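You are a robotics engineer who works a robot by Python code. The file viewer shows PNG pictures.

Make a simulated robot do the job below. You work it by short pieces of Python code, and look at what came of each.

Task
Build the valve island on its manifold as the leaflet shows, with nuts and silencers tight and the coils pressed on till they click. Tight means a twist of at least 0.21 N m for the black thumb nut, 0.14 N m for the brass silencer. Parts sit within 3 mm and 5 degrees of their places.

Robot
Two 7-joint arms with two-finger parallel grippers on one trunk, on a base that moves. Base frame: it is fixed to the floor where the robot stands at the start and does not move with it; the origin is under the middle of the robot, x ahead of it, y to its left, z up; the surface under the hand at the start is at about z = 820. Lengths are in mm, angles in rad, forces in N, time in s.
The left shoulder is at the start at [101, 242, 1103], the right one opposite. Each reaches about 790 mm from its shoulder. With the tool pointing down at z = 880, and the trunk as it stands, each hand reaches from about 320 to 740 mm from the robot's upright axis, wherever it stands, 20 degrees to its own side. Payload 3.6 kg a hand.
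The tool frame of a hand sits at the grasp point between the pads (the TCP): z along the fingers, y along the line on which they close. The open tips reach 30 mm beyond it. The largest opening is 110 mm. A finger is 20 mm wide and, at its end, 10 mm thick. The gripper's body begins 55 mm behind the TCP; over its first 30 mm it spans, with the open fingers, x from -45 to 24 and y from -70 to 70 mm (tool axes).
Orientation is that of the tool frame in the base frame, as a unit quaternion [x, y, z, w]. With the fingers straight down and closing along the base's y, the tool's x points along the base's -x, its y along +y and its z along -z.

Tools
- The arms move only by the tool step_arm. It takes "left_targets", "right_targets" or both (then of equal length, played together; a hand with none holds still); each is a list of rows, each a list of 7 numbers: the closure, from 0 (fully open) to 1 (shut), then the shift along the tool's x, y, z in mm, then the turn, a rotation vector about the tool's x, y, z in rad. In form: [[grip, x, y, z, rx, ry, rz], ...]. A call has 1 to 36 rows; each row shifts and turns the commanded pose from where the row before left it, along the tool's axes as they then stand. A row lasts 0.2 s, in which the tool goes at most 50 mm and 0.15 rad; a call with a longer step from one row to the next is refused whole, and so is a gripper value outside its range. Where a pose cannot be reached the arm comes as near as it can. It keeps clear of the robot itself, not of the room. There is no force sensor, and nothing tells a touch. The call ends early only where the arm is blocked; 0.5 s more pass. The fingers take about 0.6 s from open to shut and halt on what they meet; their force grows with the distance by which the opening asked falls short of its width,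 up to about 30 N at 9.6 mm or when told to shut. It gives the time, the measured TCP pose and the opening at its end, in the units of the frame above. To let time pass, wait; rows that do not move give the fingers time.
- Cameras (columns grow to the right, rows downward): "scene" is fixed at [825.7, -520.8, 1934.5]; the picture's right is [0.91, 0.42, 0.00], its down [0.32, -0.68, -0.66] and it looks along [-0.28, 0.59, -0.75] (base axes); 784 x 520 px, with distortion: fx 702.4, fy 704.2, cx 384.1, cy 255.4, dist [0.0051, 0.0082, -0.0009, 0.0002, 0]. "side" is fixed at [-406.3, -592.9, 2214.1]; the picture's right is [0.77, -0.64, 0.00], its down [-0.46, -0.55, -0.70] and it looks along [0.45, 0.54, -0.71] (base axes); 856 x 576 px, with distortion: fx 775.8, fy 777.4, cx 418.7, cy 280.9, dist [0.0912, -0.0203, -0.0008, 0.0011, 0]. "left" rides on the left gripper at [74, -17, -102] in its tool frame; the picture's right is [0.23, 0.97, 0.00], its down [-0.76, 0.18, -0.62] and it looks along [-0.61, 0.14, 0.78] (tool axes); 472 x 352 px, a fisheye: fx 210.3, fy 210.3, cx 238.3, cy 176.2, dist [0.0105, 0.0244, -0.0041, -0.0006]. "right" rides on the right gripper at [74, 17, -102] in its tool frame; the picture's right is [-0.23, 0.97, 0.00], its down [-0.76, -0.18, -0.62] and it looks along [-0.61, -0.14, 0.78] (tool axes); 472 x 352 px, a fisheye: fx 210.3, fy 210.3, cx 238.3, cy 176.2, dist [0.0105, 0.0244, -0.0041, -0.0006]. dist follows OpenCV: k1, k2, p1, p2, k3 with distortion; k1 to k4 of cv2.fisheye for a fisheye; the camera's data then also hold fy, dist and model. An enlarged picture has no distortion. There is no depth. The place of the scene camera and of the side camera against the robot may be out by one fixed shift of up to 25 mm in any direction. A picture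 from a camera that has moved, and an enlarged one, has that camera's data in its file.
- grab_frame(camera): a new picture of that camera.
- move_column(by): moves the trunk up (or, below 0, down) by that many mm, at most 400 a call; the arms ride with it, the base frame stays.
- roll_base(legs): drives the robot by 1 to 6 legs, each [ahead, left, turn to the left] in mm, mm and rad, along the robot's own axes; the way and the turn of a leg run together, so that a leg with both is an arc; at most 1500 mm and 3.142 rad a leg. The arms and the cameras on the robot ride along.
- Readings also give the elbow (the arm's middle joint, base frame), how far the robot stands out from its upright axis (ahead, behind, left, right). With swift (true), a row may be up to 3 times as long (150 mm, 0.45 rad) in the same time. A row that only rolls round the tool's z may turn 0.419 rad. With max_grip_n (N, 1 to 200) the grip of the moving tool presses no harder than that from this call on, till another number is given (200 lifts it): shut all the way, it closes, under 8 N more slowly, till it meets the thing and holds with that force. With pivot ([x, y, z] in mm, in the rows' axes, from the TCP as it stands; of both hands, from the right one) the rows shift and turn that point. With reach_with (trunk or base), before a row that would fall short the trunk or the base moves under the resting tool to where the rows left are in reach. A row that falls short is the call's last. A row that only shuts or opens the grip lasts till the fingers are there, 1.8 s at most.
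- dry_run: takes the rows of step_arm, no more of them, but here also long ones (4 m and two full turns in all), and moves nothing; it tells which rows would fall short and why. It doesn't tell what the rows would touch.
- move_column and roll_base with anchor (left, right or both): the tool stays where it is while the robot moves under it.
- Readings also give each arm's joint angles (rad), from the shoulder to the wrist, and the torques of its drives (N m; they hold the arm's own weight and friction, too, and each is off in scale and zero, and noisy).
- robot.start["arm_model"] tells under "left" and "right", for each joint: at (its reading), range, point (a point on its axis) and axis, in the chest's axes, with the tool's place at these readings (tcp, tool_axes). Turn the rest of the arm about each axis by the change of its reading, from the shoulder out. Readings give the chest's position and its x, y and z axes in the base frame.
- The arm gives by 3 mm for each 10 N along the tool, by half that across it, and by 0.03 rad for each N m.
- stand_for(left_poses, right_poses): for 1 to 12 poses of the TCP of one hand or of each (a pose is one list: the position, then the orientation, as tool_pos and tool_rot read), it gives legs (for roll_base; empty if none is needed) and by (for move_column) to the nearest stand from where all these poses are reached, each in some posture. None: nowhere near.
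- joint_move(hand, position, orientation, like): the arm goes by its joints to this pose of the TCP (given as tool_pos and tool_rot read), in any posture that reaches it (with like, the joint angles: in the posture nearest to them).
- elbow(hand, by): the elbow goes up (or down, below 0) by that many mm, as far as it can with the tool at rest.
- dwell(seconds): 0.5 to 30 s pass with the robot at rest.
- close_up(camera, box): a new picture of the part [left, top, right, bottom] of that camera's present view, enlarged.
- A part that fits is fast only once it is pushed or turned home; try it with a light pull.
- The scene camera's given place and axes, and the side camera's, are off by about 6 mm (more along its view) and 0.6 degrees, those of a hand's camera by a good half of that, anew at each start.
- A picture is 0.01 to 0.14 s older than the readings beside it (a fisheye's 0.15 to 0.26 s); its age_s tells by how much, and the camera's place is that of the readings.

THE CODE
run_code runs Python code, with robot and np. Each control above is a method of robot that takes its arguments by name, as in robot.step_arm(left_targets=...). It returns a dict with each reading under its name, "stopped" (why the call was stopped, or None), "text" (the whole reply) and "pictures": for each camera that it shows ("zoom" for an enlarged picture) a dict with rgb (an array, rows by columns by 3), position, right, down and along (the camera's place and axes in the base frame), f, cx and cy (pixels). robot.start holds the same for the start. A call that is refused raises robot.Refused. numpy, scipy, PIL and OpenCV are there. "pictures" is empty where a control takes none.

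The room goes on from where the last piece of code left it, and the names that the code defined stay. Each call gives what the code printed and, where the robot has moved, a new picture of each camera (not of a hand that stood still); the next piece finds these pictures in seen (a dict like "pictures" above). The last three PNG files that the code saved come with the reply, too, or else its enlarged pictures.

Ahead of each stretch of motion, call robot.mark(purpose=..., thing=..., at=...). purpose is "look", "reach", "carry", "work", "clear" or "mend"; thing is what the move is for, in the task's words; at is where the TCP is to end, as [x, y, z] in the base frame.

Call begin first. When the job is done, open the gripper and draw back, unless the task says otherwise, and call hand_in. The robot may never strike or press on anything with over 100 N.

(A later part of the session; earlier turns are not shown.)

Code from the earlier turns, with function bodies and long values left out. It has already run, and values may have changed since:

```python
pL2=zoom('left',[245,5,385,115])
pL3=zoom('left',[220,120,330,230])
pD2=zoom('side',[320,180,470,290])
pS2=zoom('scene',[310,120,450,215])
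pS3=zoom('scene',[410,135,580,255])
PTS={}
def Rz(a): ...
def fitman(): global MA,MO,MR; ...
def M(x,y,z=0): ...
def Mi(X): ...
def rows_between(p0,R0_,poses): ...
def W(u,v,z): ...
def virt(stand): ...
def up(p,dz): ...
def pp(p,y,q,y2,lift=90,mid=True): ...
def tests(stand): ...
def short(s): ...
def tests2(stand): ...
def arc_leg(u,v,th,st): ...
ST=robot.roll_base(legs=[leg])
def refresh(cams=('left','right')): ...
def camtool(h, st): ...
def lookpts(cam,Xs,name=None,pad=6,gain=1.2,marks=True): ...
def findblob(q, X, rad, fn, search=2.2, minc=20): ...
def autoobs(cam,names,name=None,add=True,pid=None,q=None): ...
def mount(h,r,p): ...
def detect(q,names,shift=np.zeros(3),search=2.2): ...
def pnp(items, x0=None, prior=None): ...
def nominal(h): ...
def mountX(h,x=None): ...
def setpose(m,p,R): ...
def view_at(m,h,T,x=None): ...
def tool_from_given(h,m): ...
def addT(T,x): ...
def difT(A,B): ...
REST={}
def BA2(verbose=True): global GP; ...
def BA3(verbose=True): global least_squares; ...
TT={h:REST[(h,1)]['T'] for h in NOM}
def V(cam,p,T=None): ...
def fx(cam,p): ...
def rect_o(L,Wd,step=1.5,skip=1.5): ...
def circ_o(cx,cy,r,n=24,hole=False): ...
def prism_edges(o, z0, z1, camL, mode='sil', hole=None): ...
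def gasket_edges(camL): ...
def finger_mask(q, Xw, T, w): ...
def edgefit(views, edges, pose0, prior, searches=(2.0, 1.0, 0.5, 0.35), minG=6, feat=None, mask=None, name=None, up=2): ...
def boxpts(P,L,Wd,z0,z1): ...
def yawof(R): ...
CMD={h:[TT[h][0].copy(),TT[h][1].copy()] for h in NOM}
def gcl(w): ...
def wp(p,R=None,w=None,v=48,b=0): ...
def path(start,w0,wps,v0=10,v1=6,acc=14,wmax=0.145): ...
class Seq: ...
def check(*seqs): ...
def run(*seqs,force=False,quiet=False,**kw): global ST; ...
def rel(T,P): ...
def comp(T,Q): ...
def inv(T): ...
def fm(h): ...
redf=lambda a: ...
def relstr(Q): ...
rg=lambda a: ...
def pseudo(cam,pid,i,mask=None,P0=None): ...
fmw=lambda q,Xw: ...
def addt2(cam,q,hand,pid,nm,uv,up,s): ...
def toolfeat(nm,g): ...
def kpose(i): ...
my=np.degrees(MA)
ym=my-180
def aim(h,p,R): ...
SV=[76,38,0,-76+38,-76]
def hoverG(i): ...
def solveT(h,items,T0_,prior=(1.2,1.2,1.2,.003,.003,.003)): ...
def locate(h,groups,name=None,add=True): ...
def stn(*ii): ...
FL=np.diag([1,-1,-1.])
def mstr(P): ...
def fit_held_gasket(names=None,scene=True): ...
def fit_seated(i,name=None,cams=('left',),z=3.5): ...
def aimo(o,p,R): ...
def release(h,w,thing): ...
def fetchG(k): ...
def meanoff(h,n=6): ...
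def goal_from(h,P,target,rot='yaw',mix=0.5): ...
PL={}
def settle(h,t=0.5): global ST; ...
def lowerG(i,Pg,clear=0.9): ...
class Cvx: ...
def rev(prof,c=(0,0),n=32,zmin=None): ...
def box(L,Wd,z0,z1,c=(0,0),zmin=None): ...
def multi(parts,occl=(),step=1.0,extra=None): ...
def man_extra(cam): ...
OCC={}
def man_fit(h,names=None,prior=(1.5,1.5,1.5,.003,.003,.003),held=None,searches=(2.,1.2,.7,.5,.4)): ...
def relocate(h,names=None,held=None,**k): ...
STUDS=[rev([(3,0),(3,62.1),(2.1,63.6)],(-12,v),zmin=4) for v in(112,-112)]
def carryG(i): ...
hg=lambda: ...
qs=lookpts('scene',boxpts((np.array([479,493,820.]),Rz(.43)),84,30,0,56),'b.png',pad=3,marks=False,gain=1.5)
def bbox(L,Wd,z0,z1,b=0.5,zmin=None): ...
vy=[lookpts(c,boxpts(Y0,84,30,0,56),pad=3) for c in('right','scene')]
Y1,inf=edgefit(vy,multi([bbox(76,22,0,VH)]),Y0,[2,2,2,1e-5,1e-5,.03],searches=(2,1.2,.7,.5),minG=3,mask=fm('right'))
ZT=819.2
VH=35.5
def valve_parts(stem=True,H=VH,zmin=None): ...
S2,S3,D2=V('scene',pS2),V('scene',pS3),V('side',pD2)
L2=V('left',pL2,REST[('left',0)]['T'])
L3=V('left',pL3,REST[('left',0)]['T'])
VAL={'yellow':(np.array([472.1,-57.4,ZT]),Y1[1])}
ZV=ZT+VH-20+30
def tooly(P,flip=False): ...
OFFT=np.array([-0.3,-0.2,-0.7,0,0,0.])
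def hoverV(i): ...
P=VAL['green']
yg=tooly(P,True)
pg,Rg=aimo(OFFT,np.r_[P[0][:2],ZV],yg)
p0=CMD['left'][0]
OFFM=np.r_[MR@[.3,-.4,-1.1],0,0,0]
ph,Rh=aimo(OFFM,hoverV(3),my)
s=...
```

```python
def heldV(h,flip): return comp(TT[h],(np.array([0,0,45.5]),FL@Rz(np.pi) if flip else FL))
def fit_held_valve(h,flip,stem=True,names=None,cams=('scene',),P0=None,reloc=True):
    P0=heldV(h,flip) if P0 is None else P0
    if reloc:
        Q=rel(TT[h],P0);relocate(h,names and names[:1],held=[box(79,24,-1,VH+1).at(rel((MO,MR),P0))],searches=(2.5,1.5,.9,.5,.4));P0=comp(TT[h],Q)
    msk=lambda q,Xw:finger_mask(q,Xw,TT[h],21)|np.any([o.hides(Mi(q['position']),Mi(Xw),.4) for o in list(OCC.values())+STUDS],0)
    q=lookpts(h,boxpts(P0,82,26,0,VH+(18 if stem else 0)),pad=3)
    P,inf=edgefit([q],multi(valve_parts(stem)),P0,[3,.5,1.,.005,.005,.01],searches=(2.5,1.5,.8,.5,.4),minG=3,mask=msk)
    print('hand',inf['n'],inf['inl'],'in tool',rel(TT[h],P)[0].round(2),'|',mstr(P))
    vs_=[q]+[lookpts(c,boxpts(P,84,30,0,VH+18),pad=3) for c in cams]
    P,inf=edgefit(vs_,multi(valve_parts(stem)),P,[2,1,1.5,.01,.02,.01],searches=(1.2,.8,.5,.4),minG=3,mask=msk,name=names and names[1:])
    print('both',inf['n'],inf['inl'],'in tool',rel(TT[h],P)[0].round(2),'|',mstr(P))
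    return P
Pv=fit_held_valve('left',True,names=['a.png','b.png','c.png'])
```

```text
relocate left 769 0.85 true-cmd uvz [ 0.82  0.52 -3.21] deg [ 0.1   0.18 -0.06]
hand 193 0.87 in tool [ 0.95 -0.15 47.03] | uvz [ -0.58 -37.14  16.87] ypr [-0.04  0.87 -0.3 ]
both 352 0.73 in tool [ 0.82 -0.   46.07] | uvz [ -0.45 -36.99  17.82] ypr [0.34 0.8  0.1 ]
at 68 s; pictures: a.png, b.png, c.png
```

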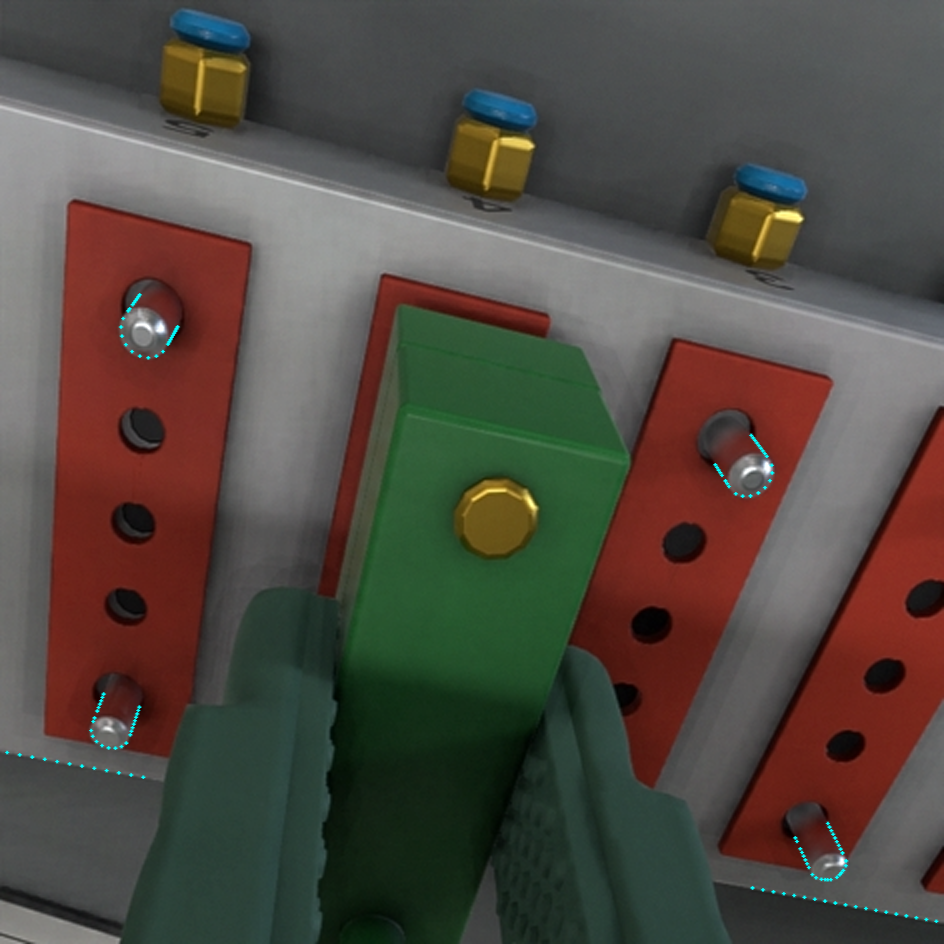

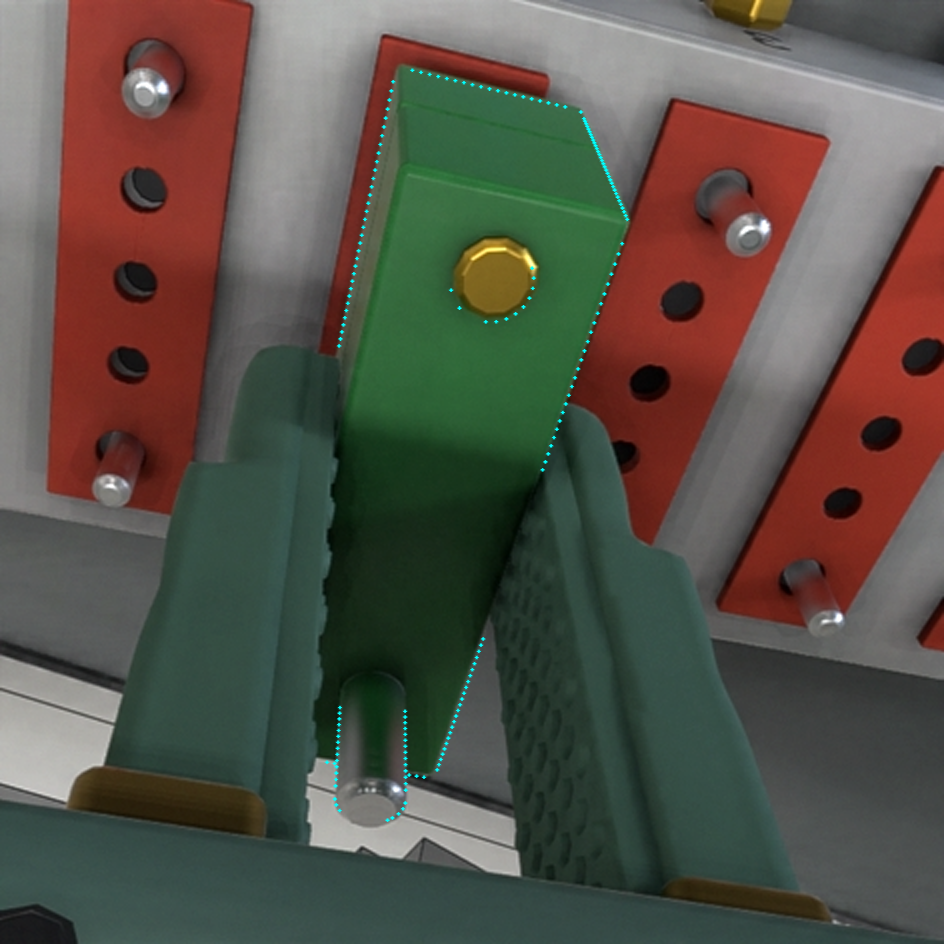

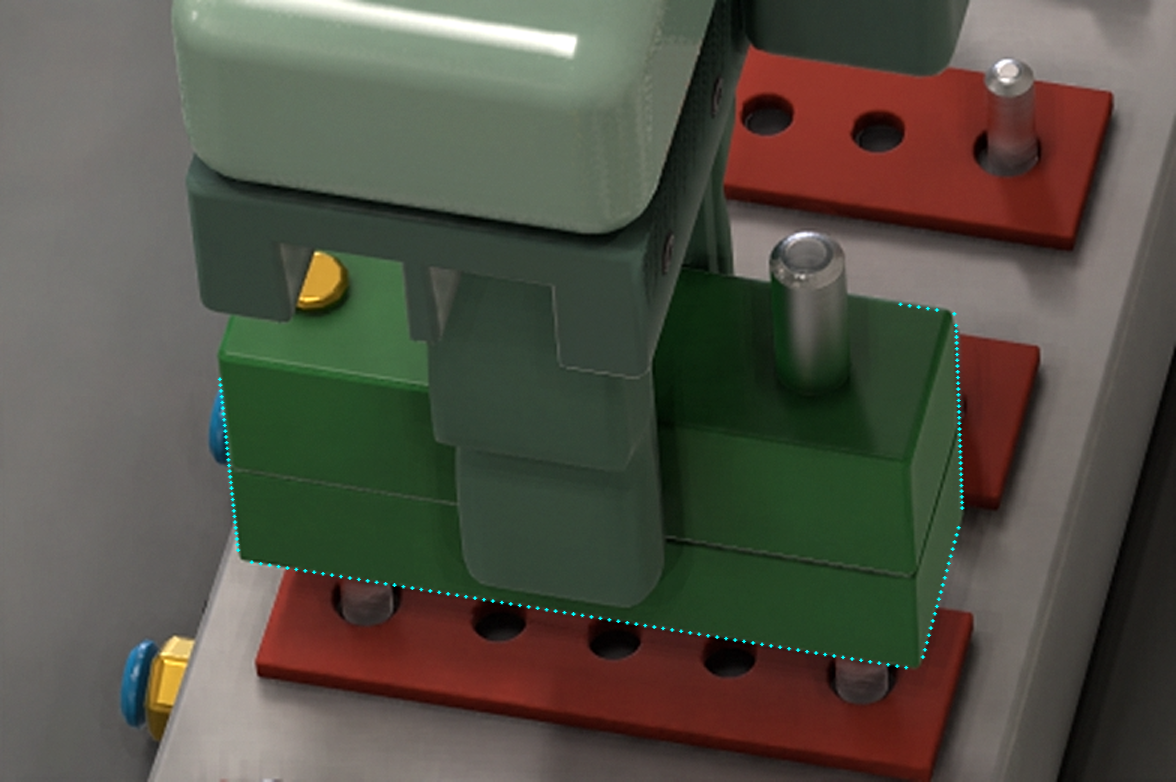

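```python
def lowerP(h,P,target,thing,drift=(0.7,0.6),v=5,first=1.0,rot='yaw',purpose='carry',nwait=2):
    pd,Rd=goal_from(h,P,target,rot=rot,mix=0.0);pd=pd+MR@np.r_[drift,0]
    p0=CMD[h][0];print('shift uvz',((pd-p0)@MR).round(2))
    robot.mark(purpose=purpose,thing=thing,at=list(map(float,pd)))
    run(Seq(h).go(wp(np.r_[pd[:2],p0[2]-first],Rd,v=3,b=.7),wp(pd,Rd,v=v),v0=3,v1=3).wait(nwait))
lowerP('left',Pv,(M(0,SV[3],2.3-1.8),MR),'green valve',first=.7)
Pv=fit_held_valve('left',True,names=['a.png','b.png','c.png'])
```

```text
shift uvz [  1.15  -0.41 -17.32]
left 6 rows t 69.3 uvz [  0.8 -38.  901.1] read-cmd [ 2.6 -0.4 -0.2] [ 0.01 -0.11  0.24] given-cmd [ 1.2 -0.7 -1.4] w 21.3
   q [ 0.72  0.4  -1.18  1.81  1.48 -2.1   2.57] tq [10.61 -0.63  5.5   3.94 -0.19  0.17  0.01] elb [  65.  244. 1075.]
relocate left 763 0.81 true-cmd uvz [ 0.89 -0.88 -0.9 ] deg [ 0.17 -0.04  0.28]
hand 190 0.81 in tool [ 0.97 -0.36 46.83] | uvz [  0.8  -39.11   2.05] ypr [ 0.05  0.62 -0.36]
both 351 0.7 in tool [ 0.86  0.2  46.29] | uvz [  0.9  -38.56   2.59] ypr [0.33 0.41 0.56]
at 69 s; pictures: scene, left, side, a.png, b.png, c.png
```

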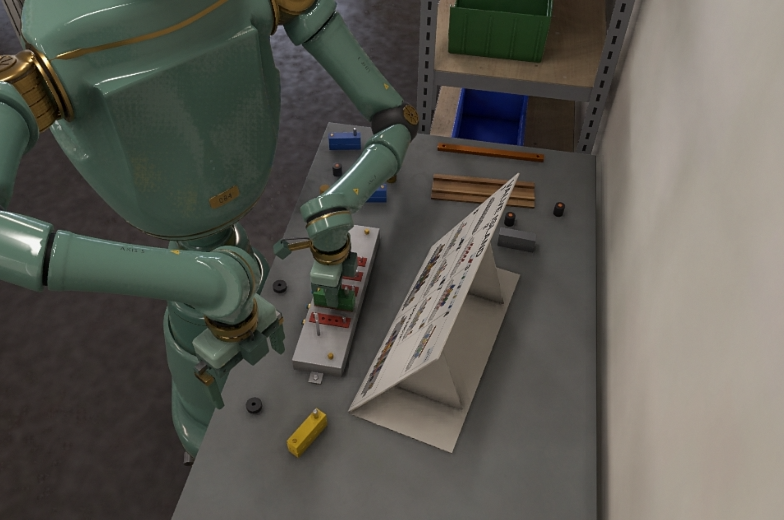

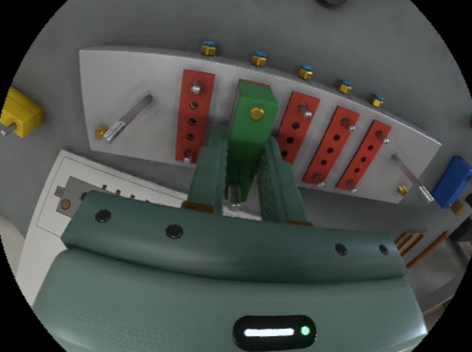

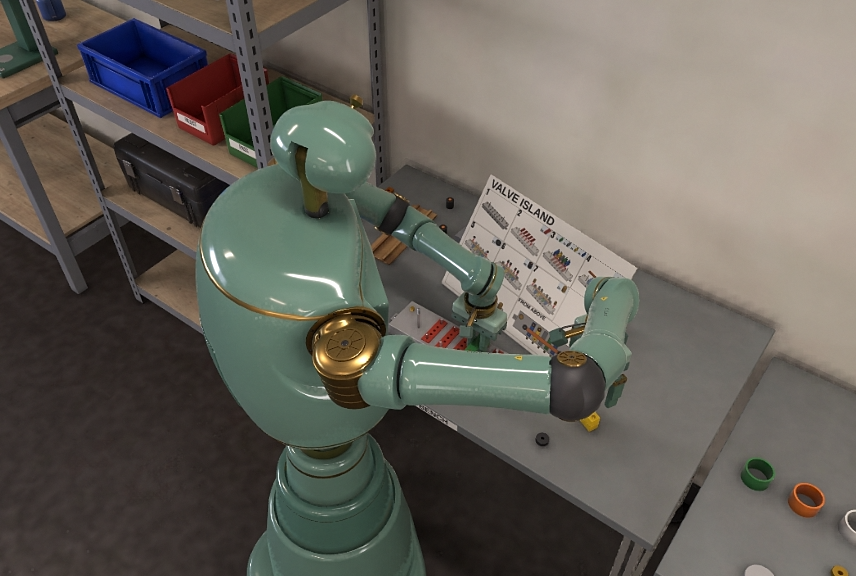

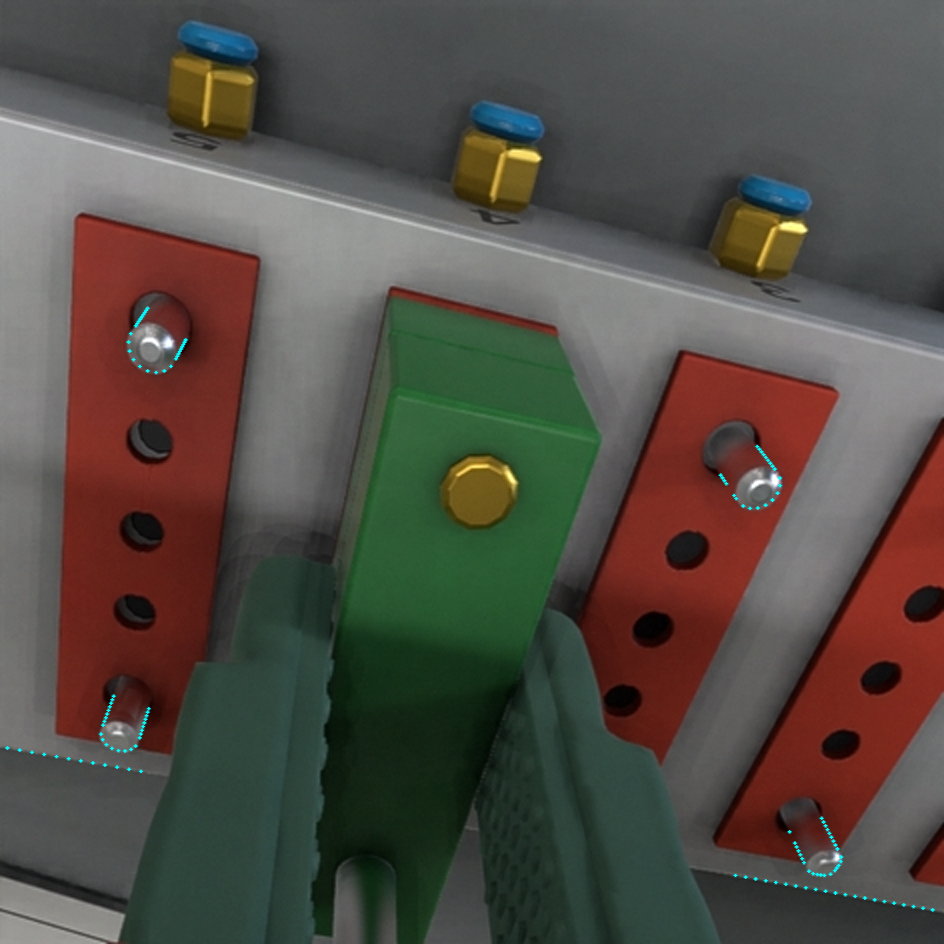

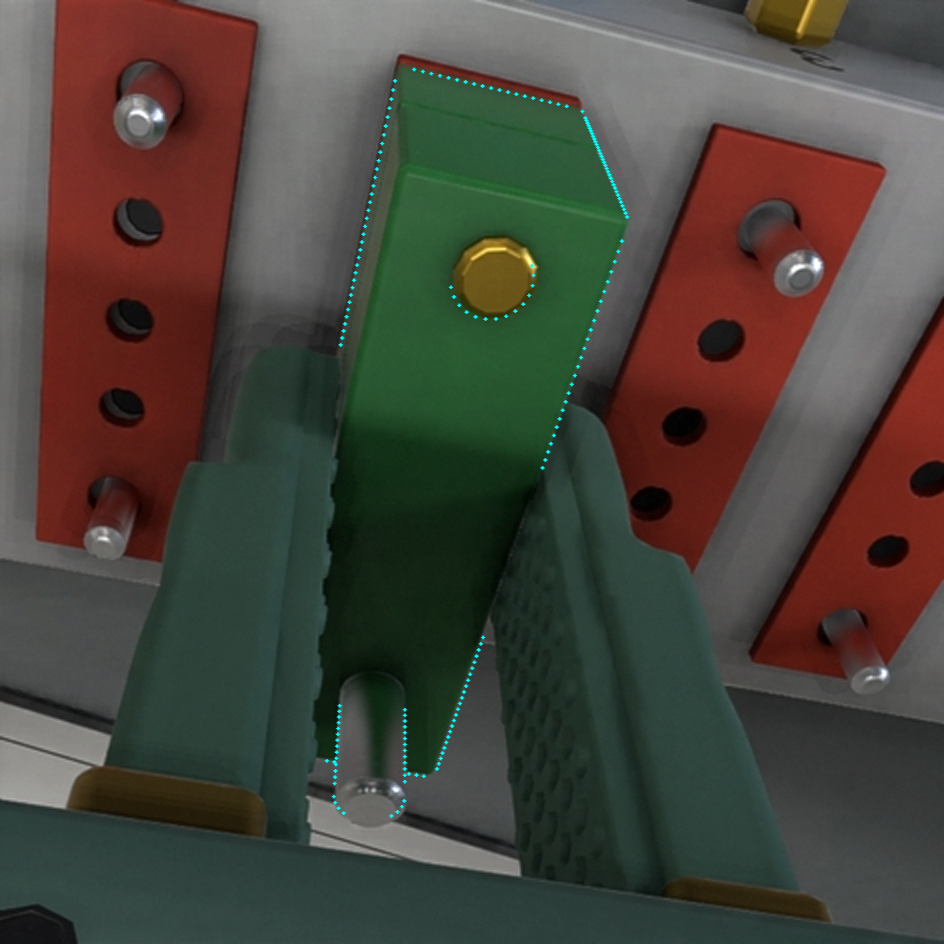

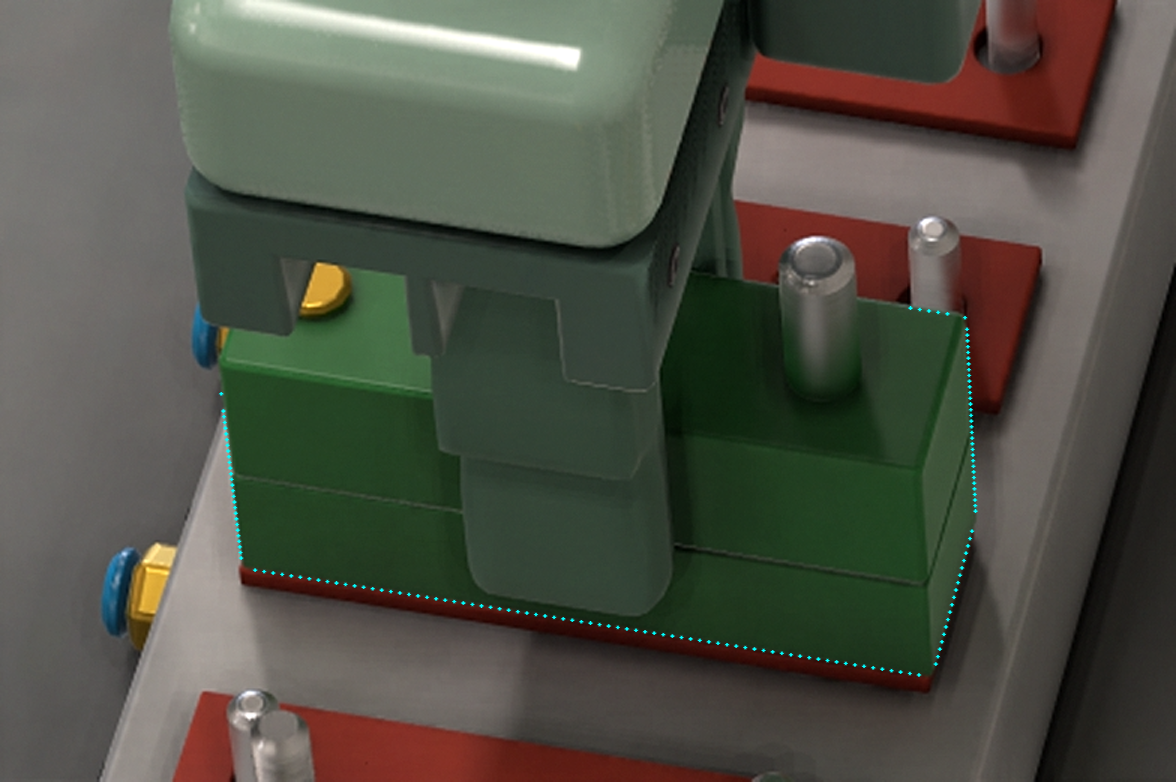

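```python
def setocc(n,P,stem=True):
    PL[n]=P
    for k,o in enumerate(valve_parts(stem)[:2]): OCC[n+str(k)]=o.at(rel((MO,MR),P))
setocc('green',(M(0.8,-38.7,2.3),MR))
P=VAL['blue0'];yb=tooly(P);print(yb)
pg,Rg=aimo(OFFT+[0,0,-.5,0,0,0],np.r_[P[0][:2],ZV],yb);p0=CMD['left'][0]
def seq_b0(s):
    return s.go(wp(np.r_[p0[:2],958],v=26,b=20,w=27.5),wp(W(45,130,962),None,40,b=60),wp(W(42,275,918),Rg,42,b=30),wp(np.r_[pg[:2],895],Rg,42,b=16,v=35),wp(pg,Rg,42,v=16),v1=5).wait().grip(0)
s=seq_b0(Seq('left').grip(27.5));print(check(s))
ph,Rh=aimo(np.r_[MR@[.3,0,-2],0,0,0],hoverV(4),ym)
def seq_b1(s):
    return s.go(wp(up(pg,30),v=18,b=16),wp(W(65,255,935),yb-40,b=40),wp(W(48,120,980),yb-100,b=50),wp(W(10,-40,985),yb-170,b=30),wp(np.r_[ph[:2],975],Rh,b=18),wp(ph,Rh,v=20),v1=3).wait(2)
s2=seq_b1(seq_b0(Seq('left')));print(len(s2.L))
L=s2.L[1::2];print(robot.dry_run(left_targets=rows_between(*CMD['left'],[(0.8,p,R) for w,p,R in L]))['text'])
```

```text
25.40692488948605
(17, 'every row is in reach')
46
every row is in reach
at 69 s; pictures: scene, side
```

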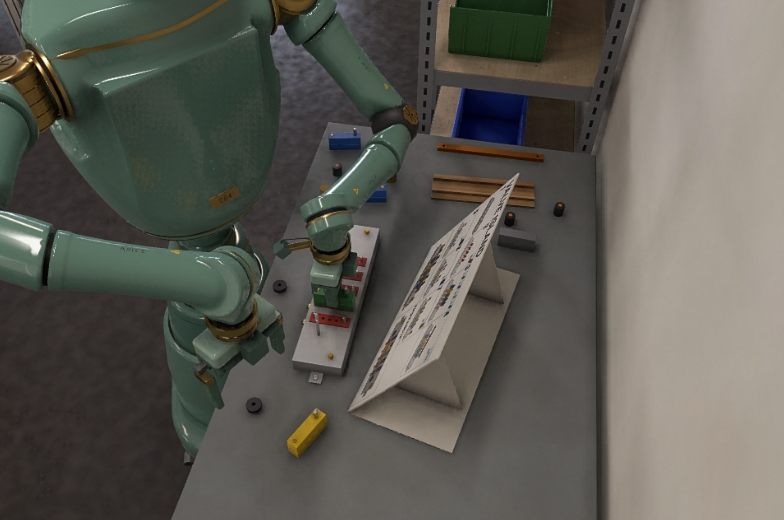

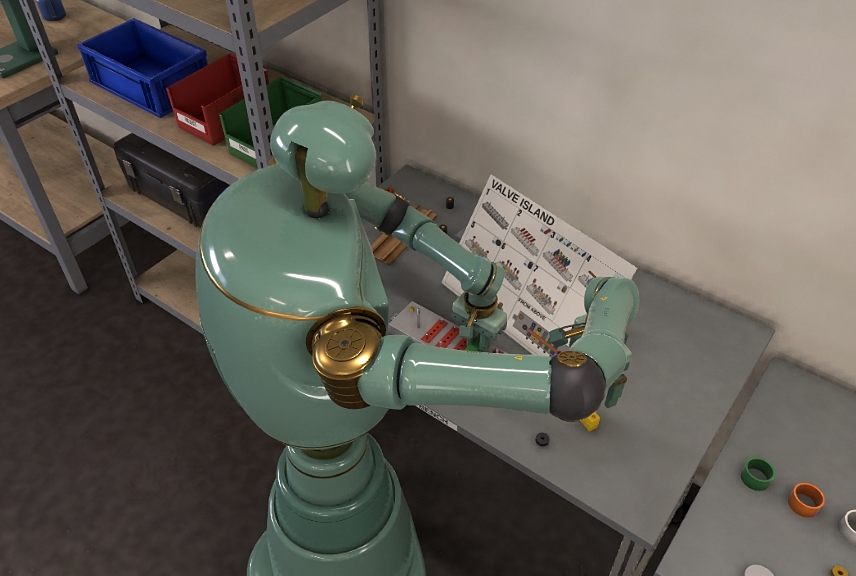

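```python
release('left',27.5,'green valve')
robot.mark(purpose='reach',thing='blue valve',at=list(map(float,pg)))
run(seq_b0(Seq('left')))
assert 17<ST['left_grip_width']<23
robot.mark(purpose='carry',thing='blue valve',at=list(map(float,M(0,SV[4],48))))
run(seq_b1(Seq('left')))
Pv=fit_held_valve('left',False,names=['a.png','b.png','c.png'])
```

```text
left 16 rows t 74.0 uvz [ -1.  288.9 865.9] read-cmd [-1.  -1.3 -0.5] [ 0. -0. -0.] given-cmd [-1.1  0.4 -2.5] w 21.6
   q [ 0.02  1.4  -1.07  2.34  0.87 -1.21  2.39] tq [ 2.58 10.16  3.01  4.37 -0.08  0.01  0.  ] elb [  52.  515. 1223.]
left 30 rows t 80.0 uvz [ -0.3 -76.  919.3] read-cmd [-0.2 -1.6 -0.2] [-0.09 -0.24  0.35] given-cmd [ 0.3 -1.1 -1.2] w 21.6
   q [ 0.69  0.24 -1.04  1.72  1.49 -2.28 -0.55] tq [11.07 -1.93  5.15  4.94  0.   -0.03  0.02] elb [  35.  207. 1063.]
relocate left 319 0.92 true-cmd uvz [-0.61 -1.42 -1.63] deg [-0.1  -0.17  0.24]
hand 195 0.82 in tool [-1.27 -0.15 45.2 ] | uvz [ -2.05 -77.36  21.17] ypr [ 0.02  0.07 -0.04]
both 398 0.78 in tool [-1.03 -0.17 44.29] | uvz [ -1.81 -77.34  22.07] ypr [ 0.11 -0.13 -0.48]
at 80 s; pictures: scene, left, side, a.png, b.png, c.png
```

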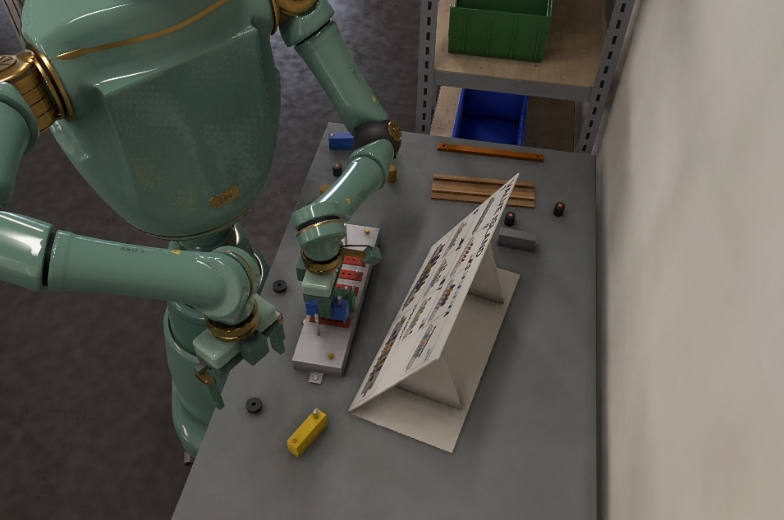

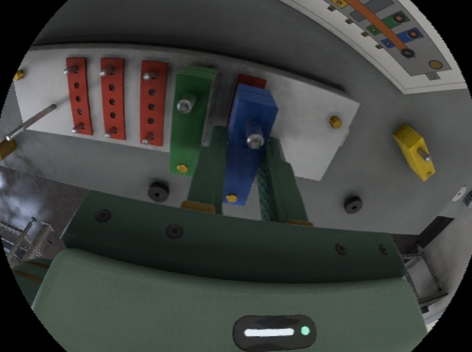

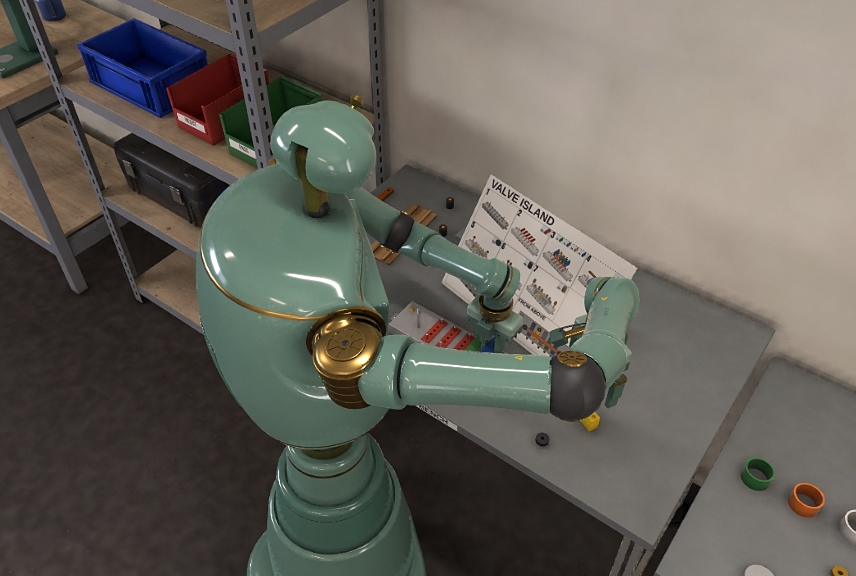

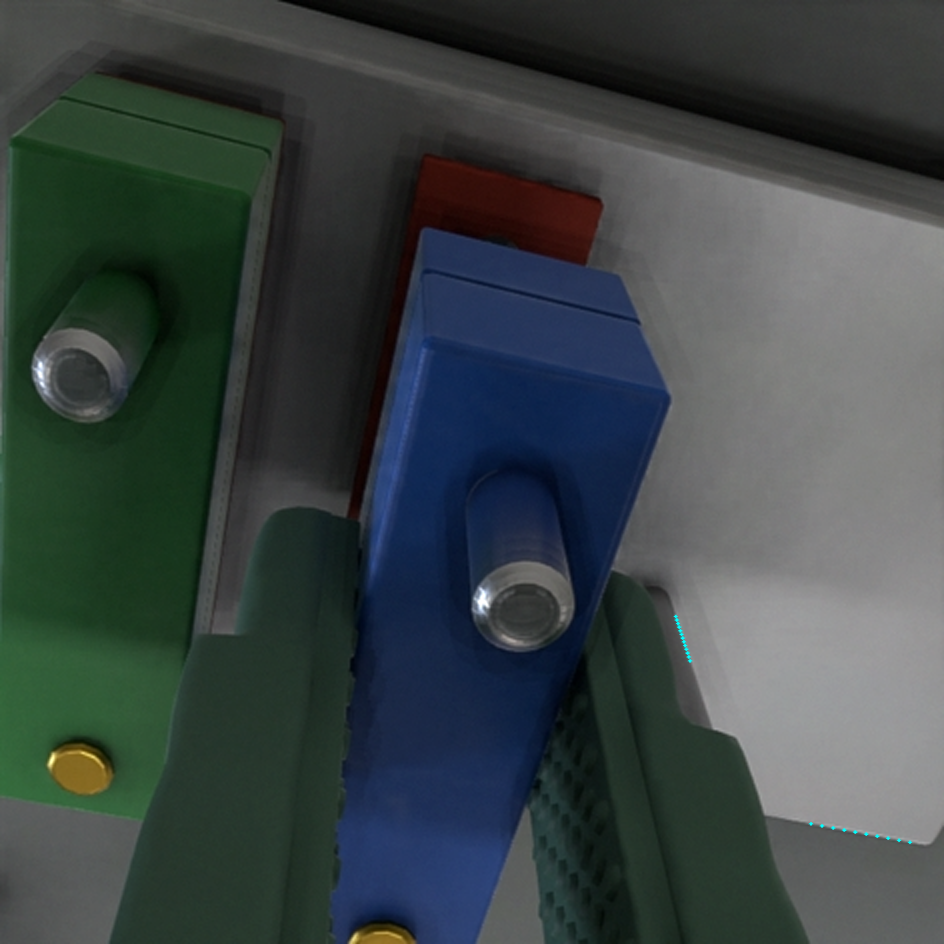

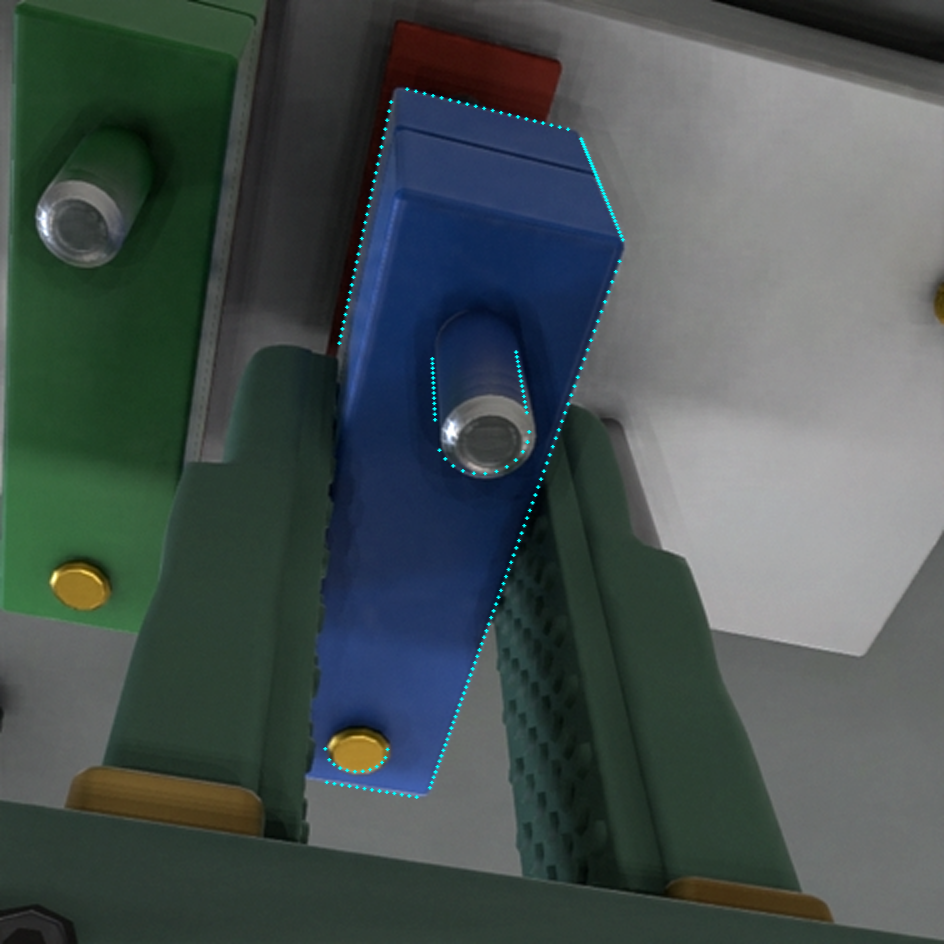

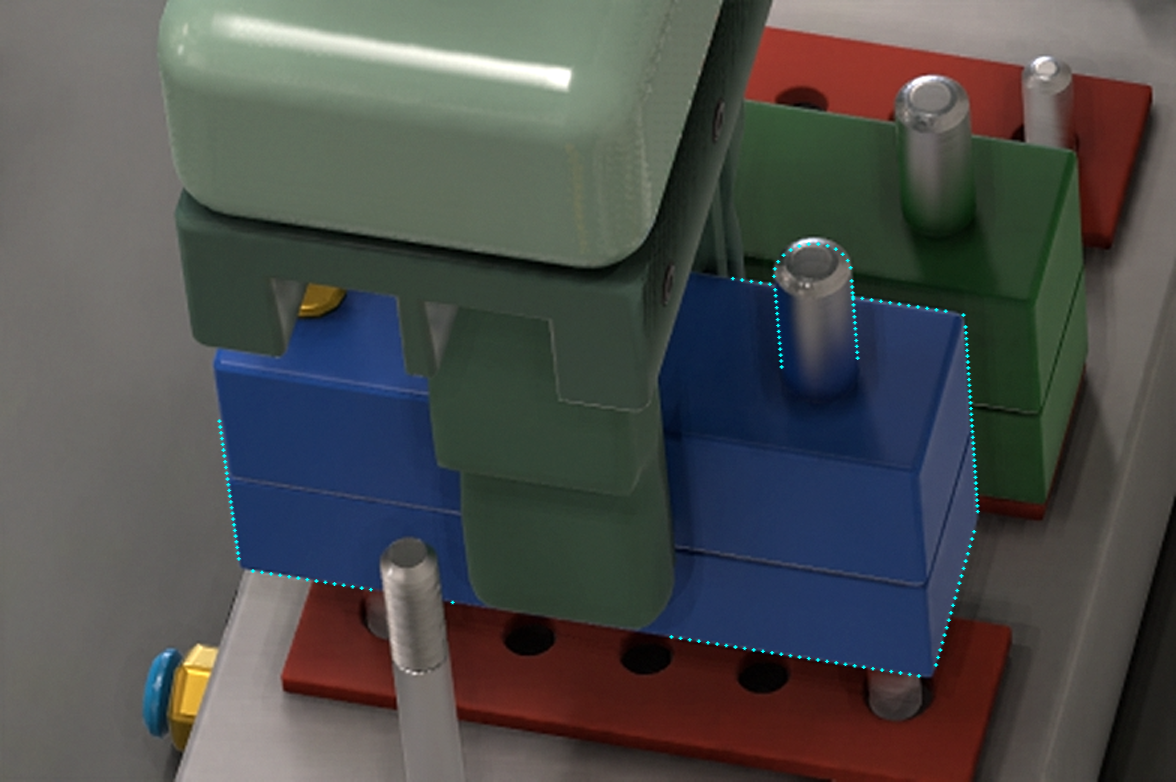

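```python
def valve_parts(stem=True,H=VH,zmin=None):
    P=[bbox(76,22,0,H,.35,zmin)]
    if stem: P+=[rev([(3.95,H),(3.95,H+18.2),(2.5,H+19.9)],(25,0),zmin=H+2),rev([(3.9,H),(3.9,H+1),(3,H+1.7)],(-30,0),zmin=H+.3)]
    return P
Pv=fit_held_valve('left',False,reloc=False)
lowerP('left',Pv,(M(0,SV[4],2.3-2.0),MR),'blue valve',drift=(.2,.4),first=2)
Pv=fit_held_valve('left',False,names=['x.png','b.png','c.png'])
```

```text
hand 198 0.75 in tool [-1.24 -0.15 45.16] | uvz [ -2.02 -77.36  21.2 ] ypr [ 0.05 -0.12 -0.03]
both 403 0.76 in tool [-1.05 -0.2  44.33] | uvz [ -1.83 -77.31  22.04] ypr [ 0.08 -0.05 -0.39]
shift uvz [  2.03   1.71 -21.74]
left 8 rows t 81.9 uvz [  1.7 -74.3 897.5] read-cmd [ 0.4 -0.3  1.6] [-0.09 -0.24  0.32] given-cmd [ 2.1 -0.8  1.4] w 21.6
   q [ 0.66  0.24 -1.04  1.67  1.41 -2.2  -0.63] tq [ 8.19 -0.41  3.71  3.2  -0.18 -0.07 -0.08] elb [  31.  211. 1060.]
relocate left 306 0.87 true-cmd uvz [-0.18 -1.12  0.87] deg [-0.08 -0.17  0.25]
hand 197 0.75 in tool [-1.34 -0.07 45.24] | uvz [  0.35 -75.41   1.89] ypr [-0.02  0.   -0.1 ]
both 402 0.8 in tool [-1.03 -0.12 44.37] | uvz [  0.66 -75.35   2.76] ypr [ 0.03  0.02 -0.46]
at 82 s; pictures: scene, left, side, x.png, b.png, c.png
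```

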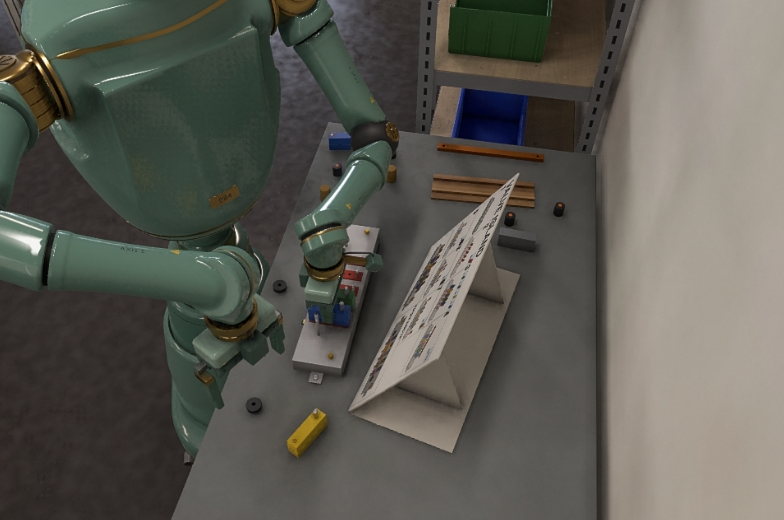

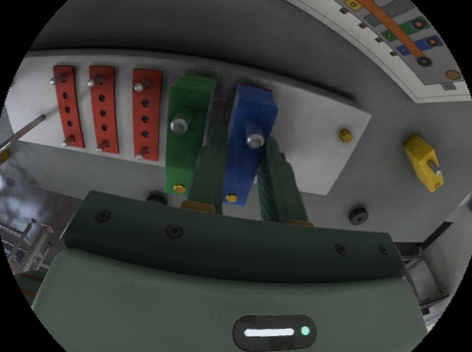

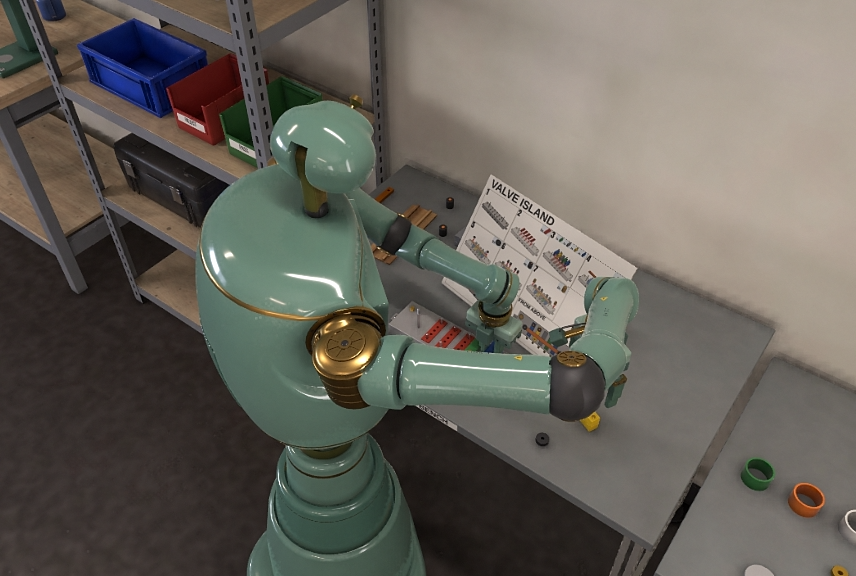

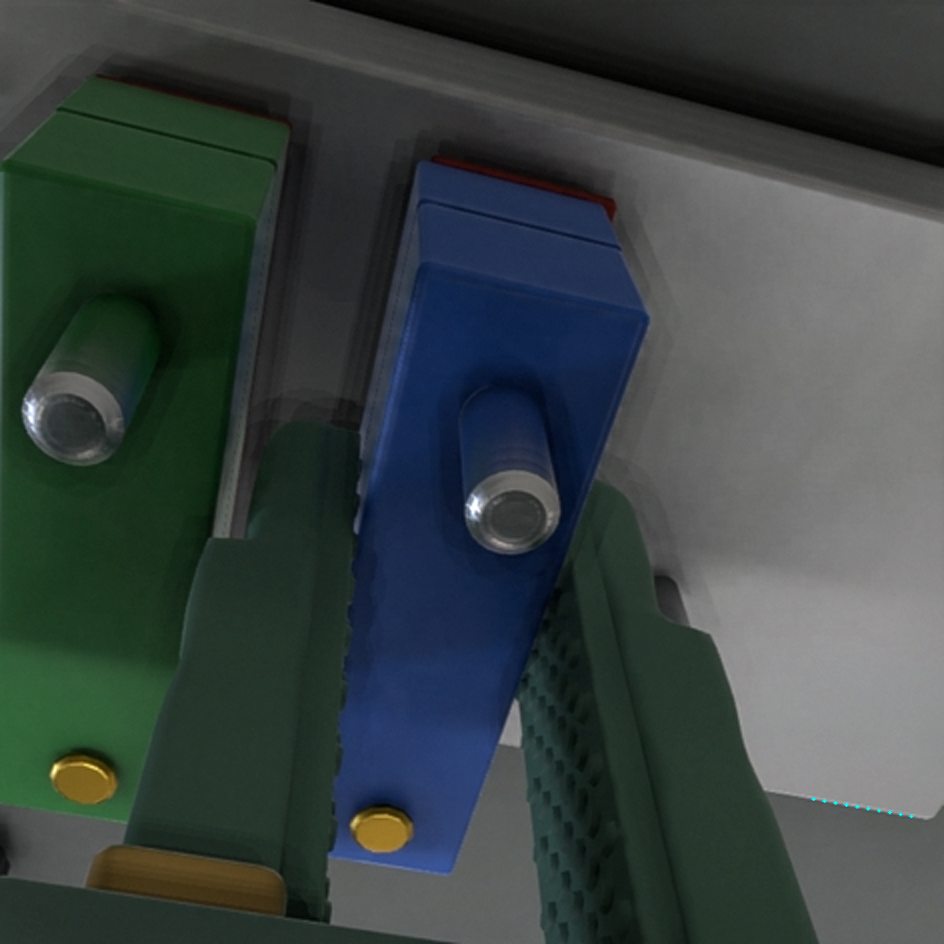

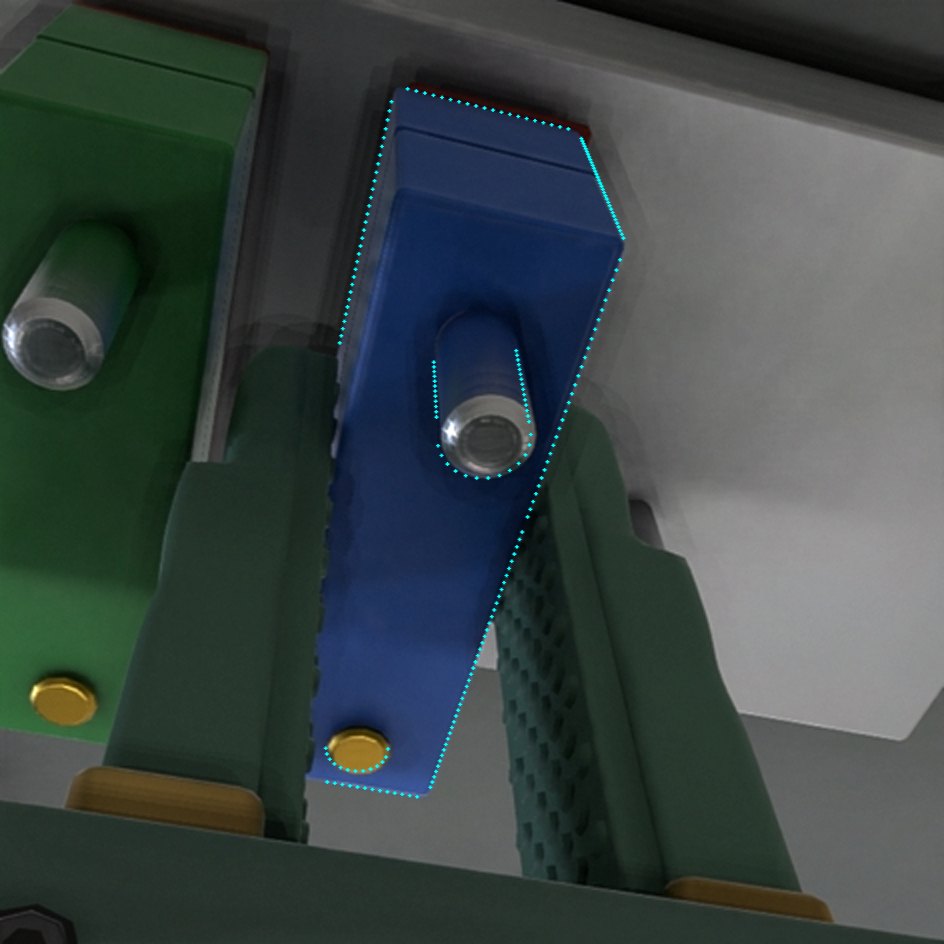

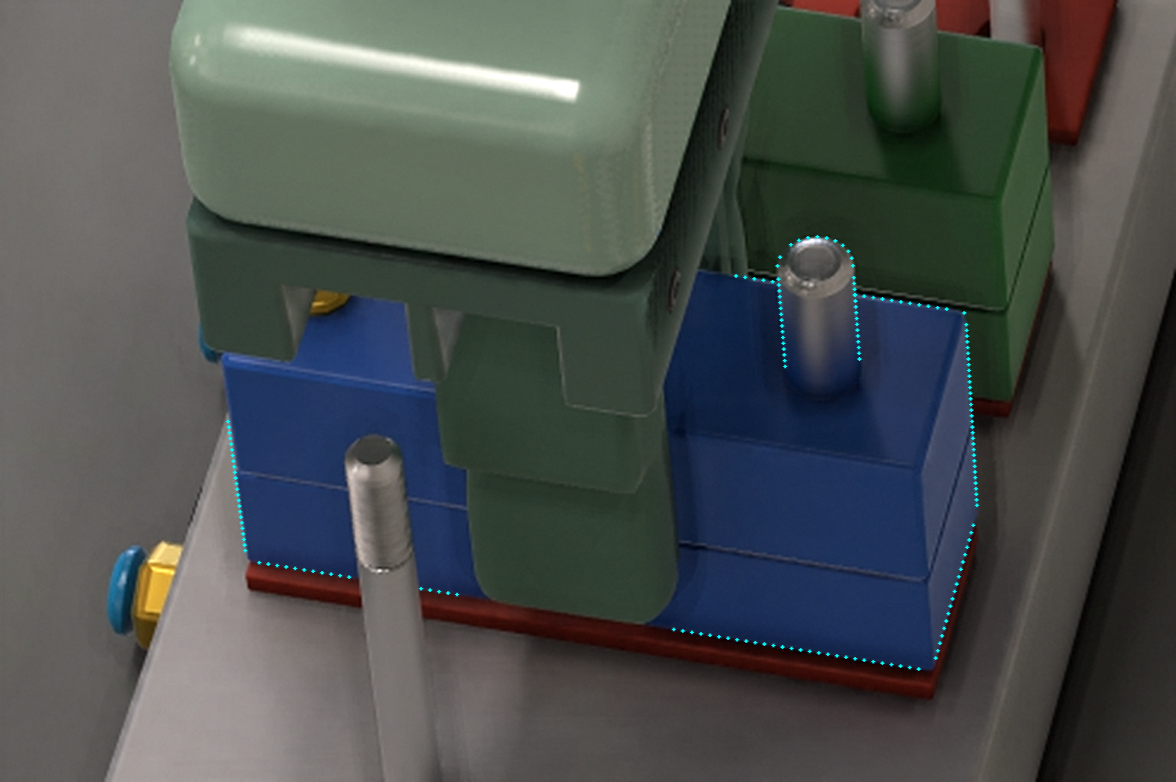

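```python
setocc('blue5',(M(0.5,-75.4,2.3),MR))
release('left',27,'blue valve')
P=VAL['grey'];yq=tooly(P);print(yq)
pg,Rg=aimo(OFFT+[0,-.5,-.3,0,0,0],np.r_[P[0][:2],ZV],yq);p0=CMD['left'][0]
s=Seq('left').go(wp(np.r_[p0[:2],958],v=26,b=18,w=27),wp(W(45,150,965),None,38,b=70),wp(W(170,285,950),Rg,40,b=60),wp(W(305,262,915),Rg,40,b=35),wp(np.r_[pg[:2],900],Rg,40,b=14,v=30),wp(pg,Rg,40,v=16),v1=5).wait().grip(0)
A=np.array([Mi(p)+[0,0,MO[2]] for w,p,R in s.L]);print(A.round(0)[8:].tolist())
robot.mark(purpose='reach',thing='grey block',at=list(map(float,pg)))
run(s)
assert 17<ST['left_grip_width']<23
qd=lookpts('side',[[648.7,433.9,1082]],'a.png',pad=60,gain=1.2);qs=lookpts('scene',[[648.7,433.9,1040]],'b.png',pad=60,gain=1.2)
```

```text
-170.01917776665113
[[89.0, 197.0, 960.0], [121.0, 232.0, 956.0], [156.0, 263.0, 951.0], [200.0, 277.0, 942.0], [245.0, 272.0, 930.0], [286.0, 264.0, 920.0], [311.0, 247.0, 911.0], [326.0, 224.0, 904.0], [332.0, 212.0, 892.0], [332.0, 211.0, 877.0], [332.0, 211.0, 866.0], [332.0, 211.0, 866.0], [332.0, 211.0, 866.0]]
left 21 rows t 87.2 uvz [332.5 211.  865.7] read-cmd [-0.2 -0.5 -0.2] [-0.02  0.23  0.23] given-cmd [ 1.9  1.4 -3.5] w 21.4
   q [ 0.6   0.78 -0.52  1.08  1.43 -1.7  -2.04] tq [11.08  9.33  5.3   3.   -0.03  0.04  0.01] elb [  93.  365. 1118.]
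at 87 s; pictures: scene, left, side, a.png, b.png
```

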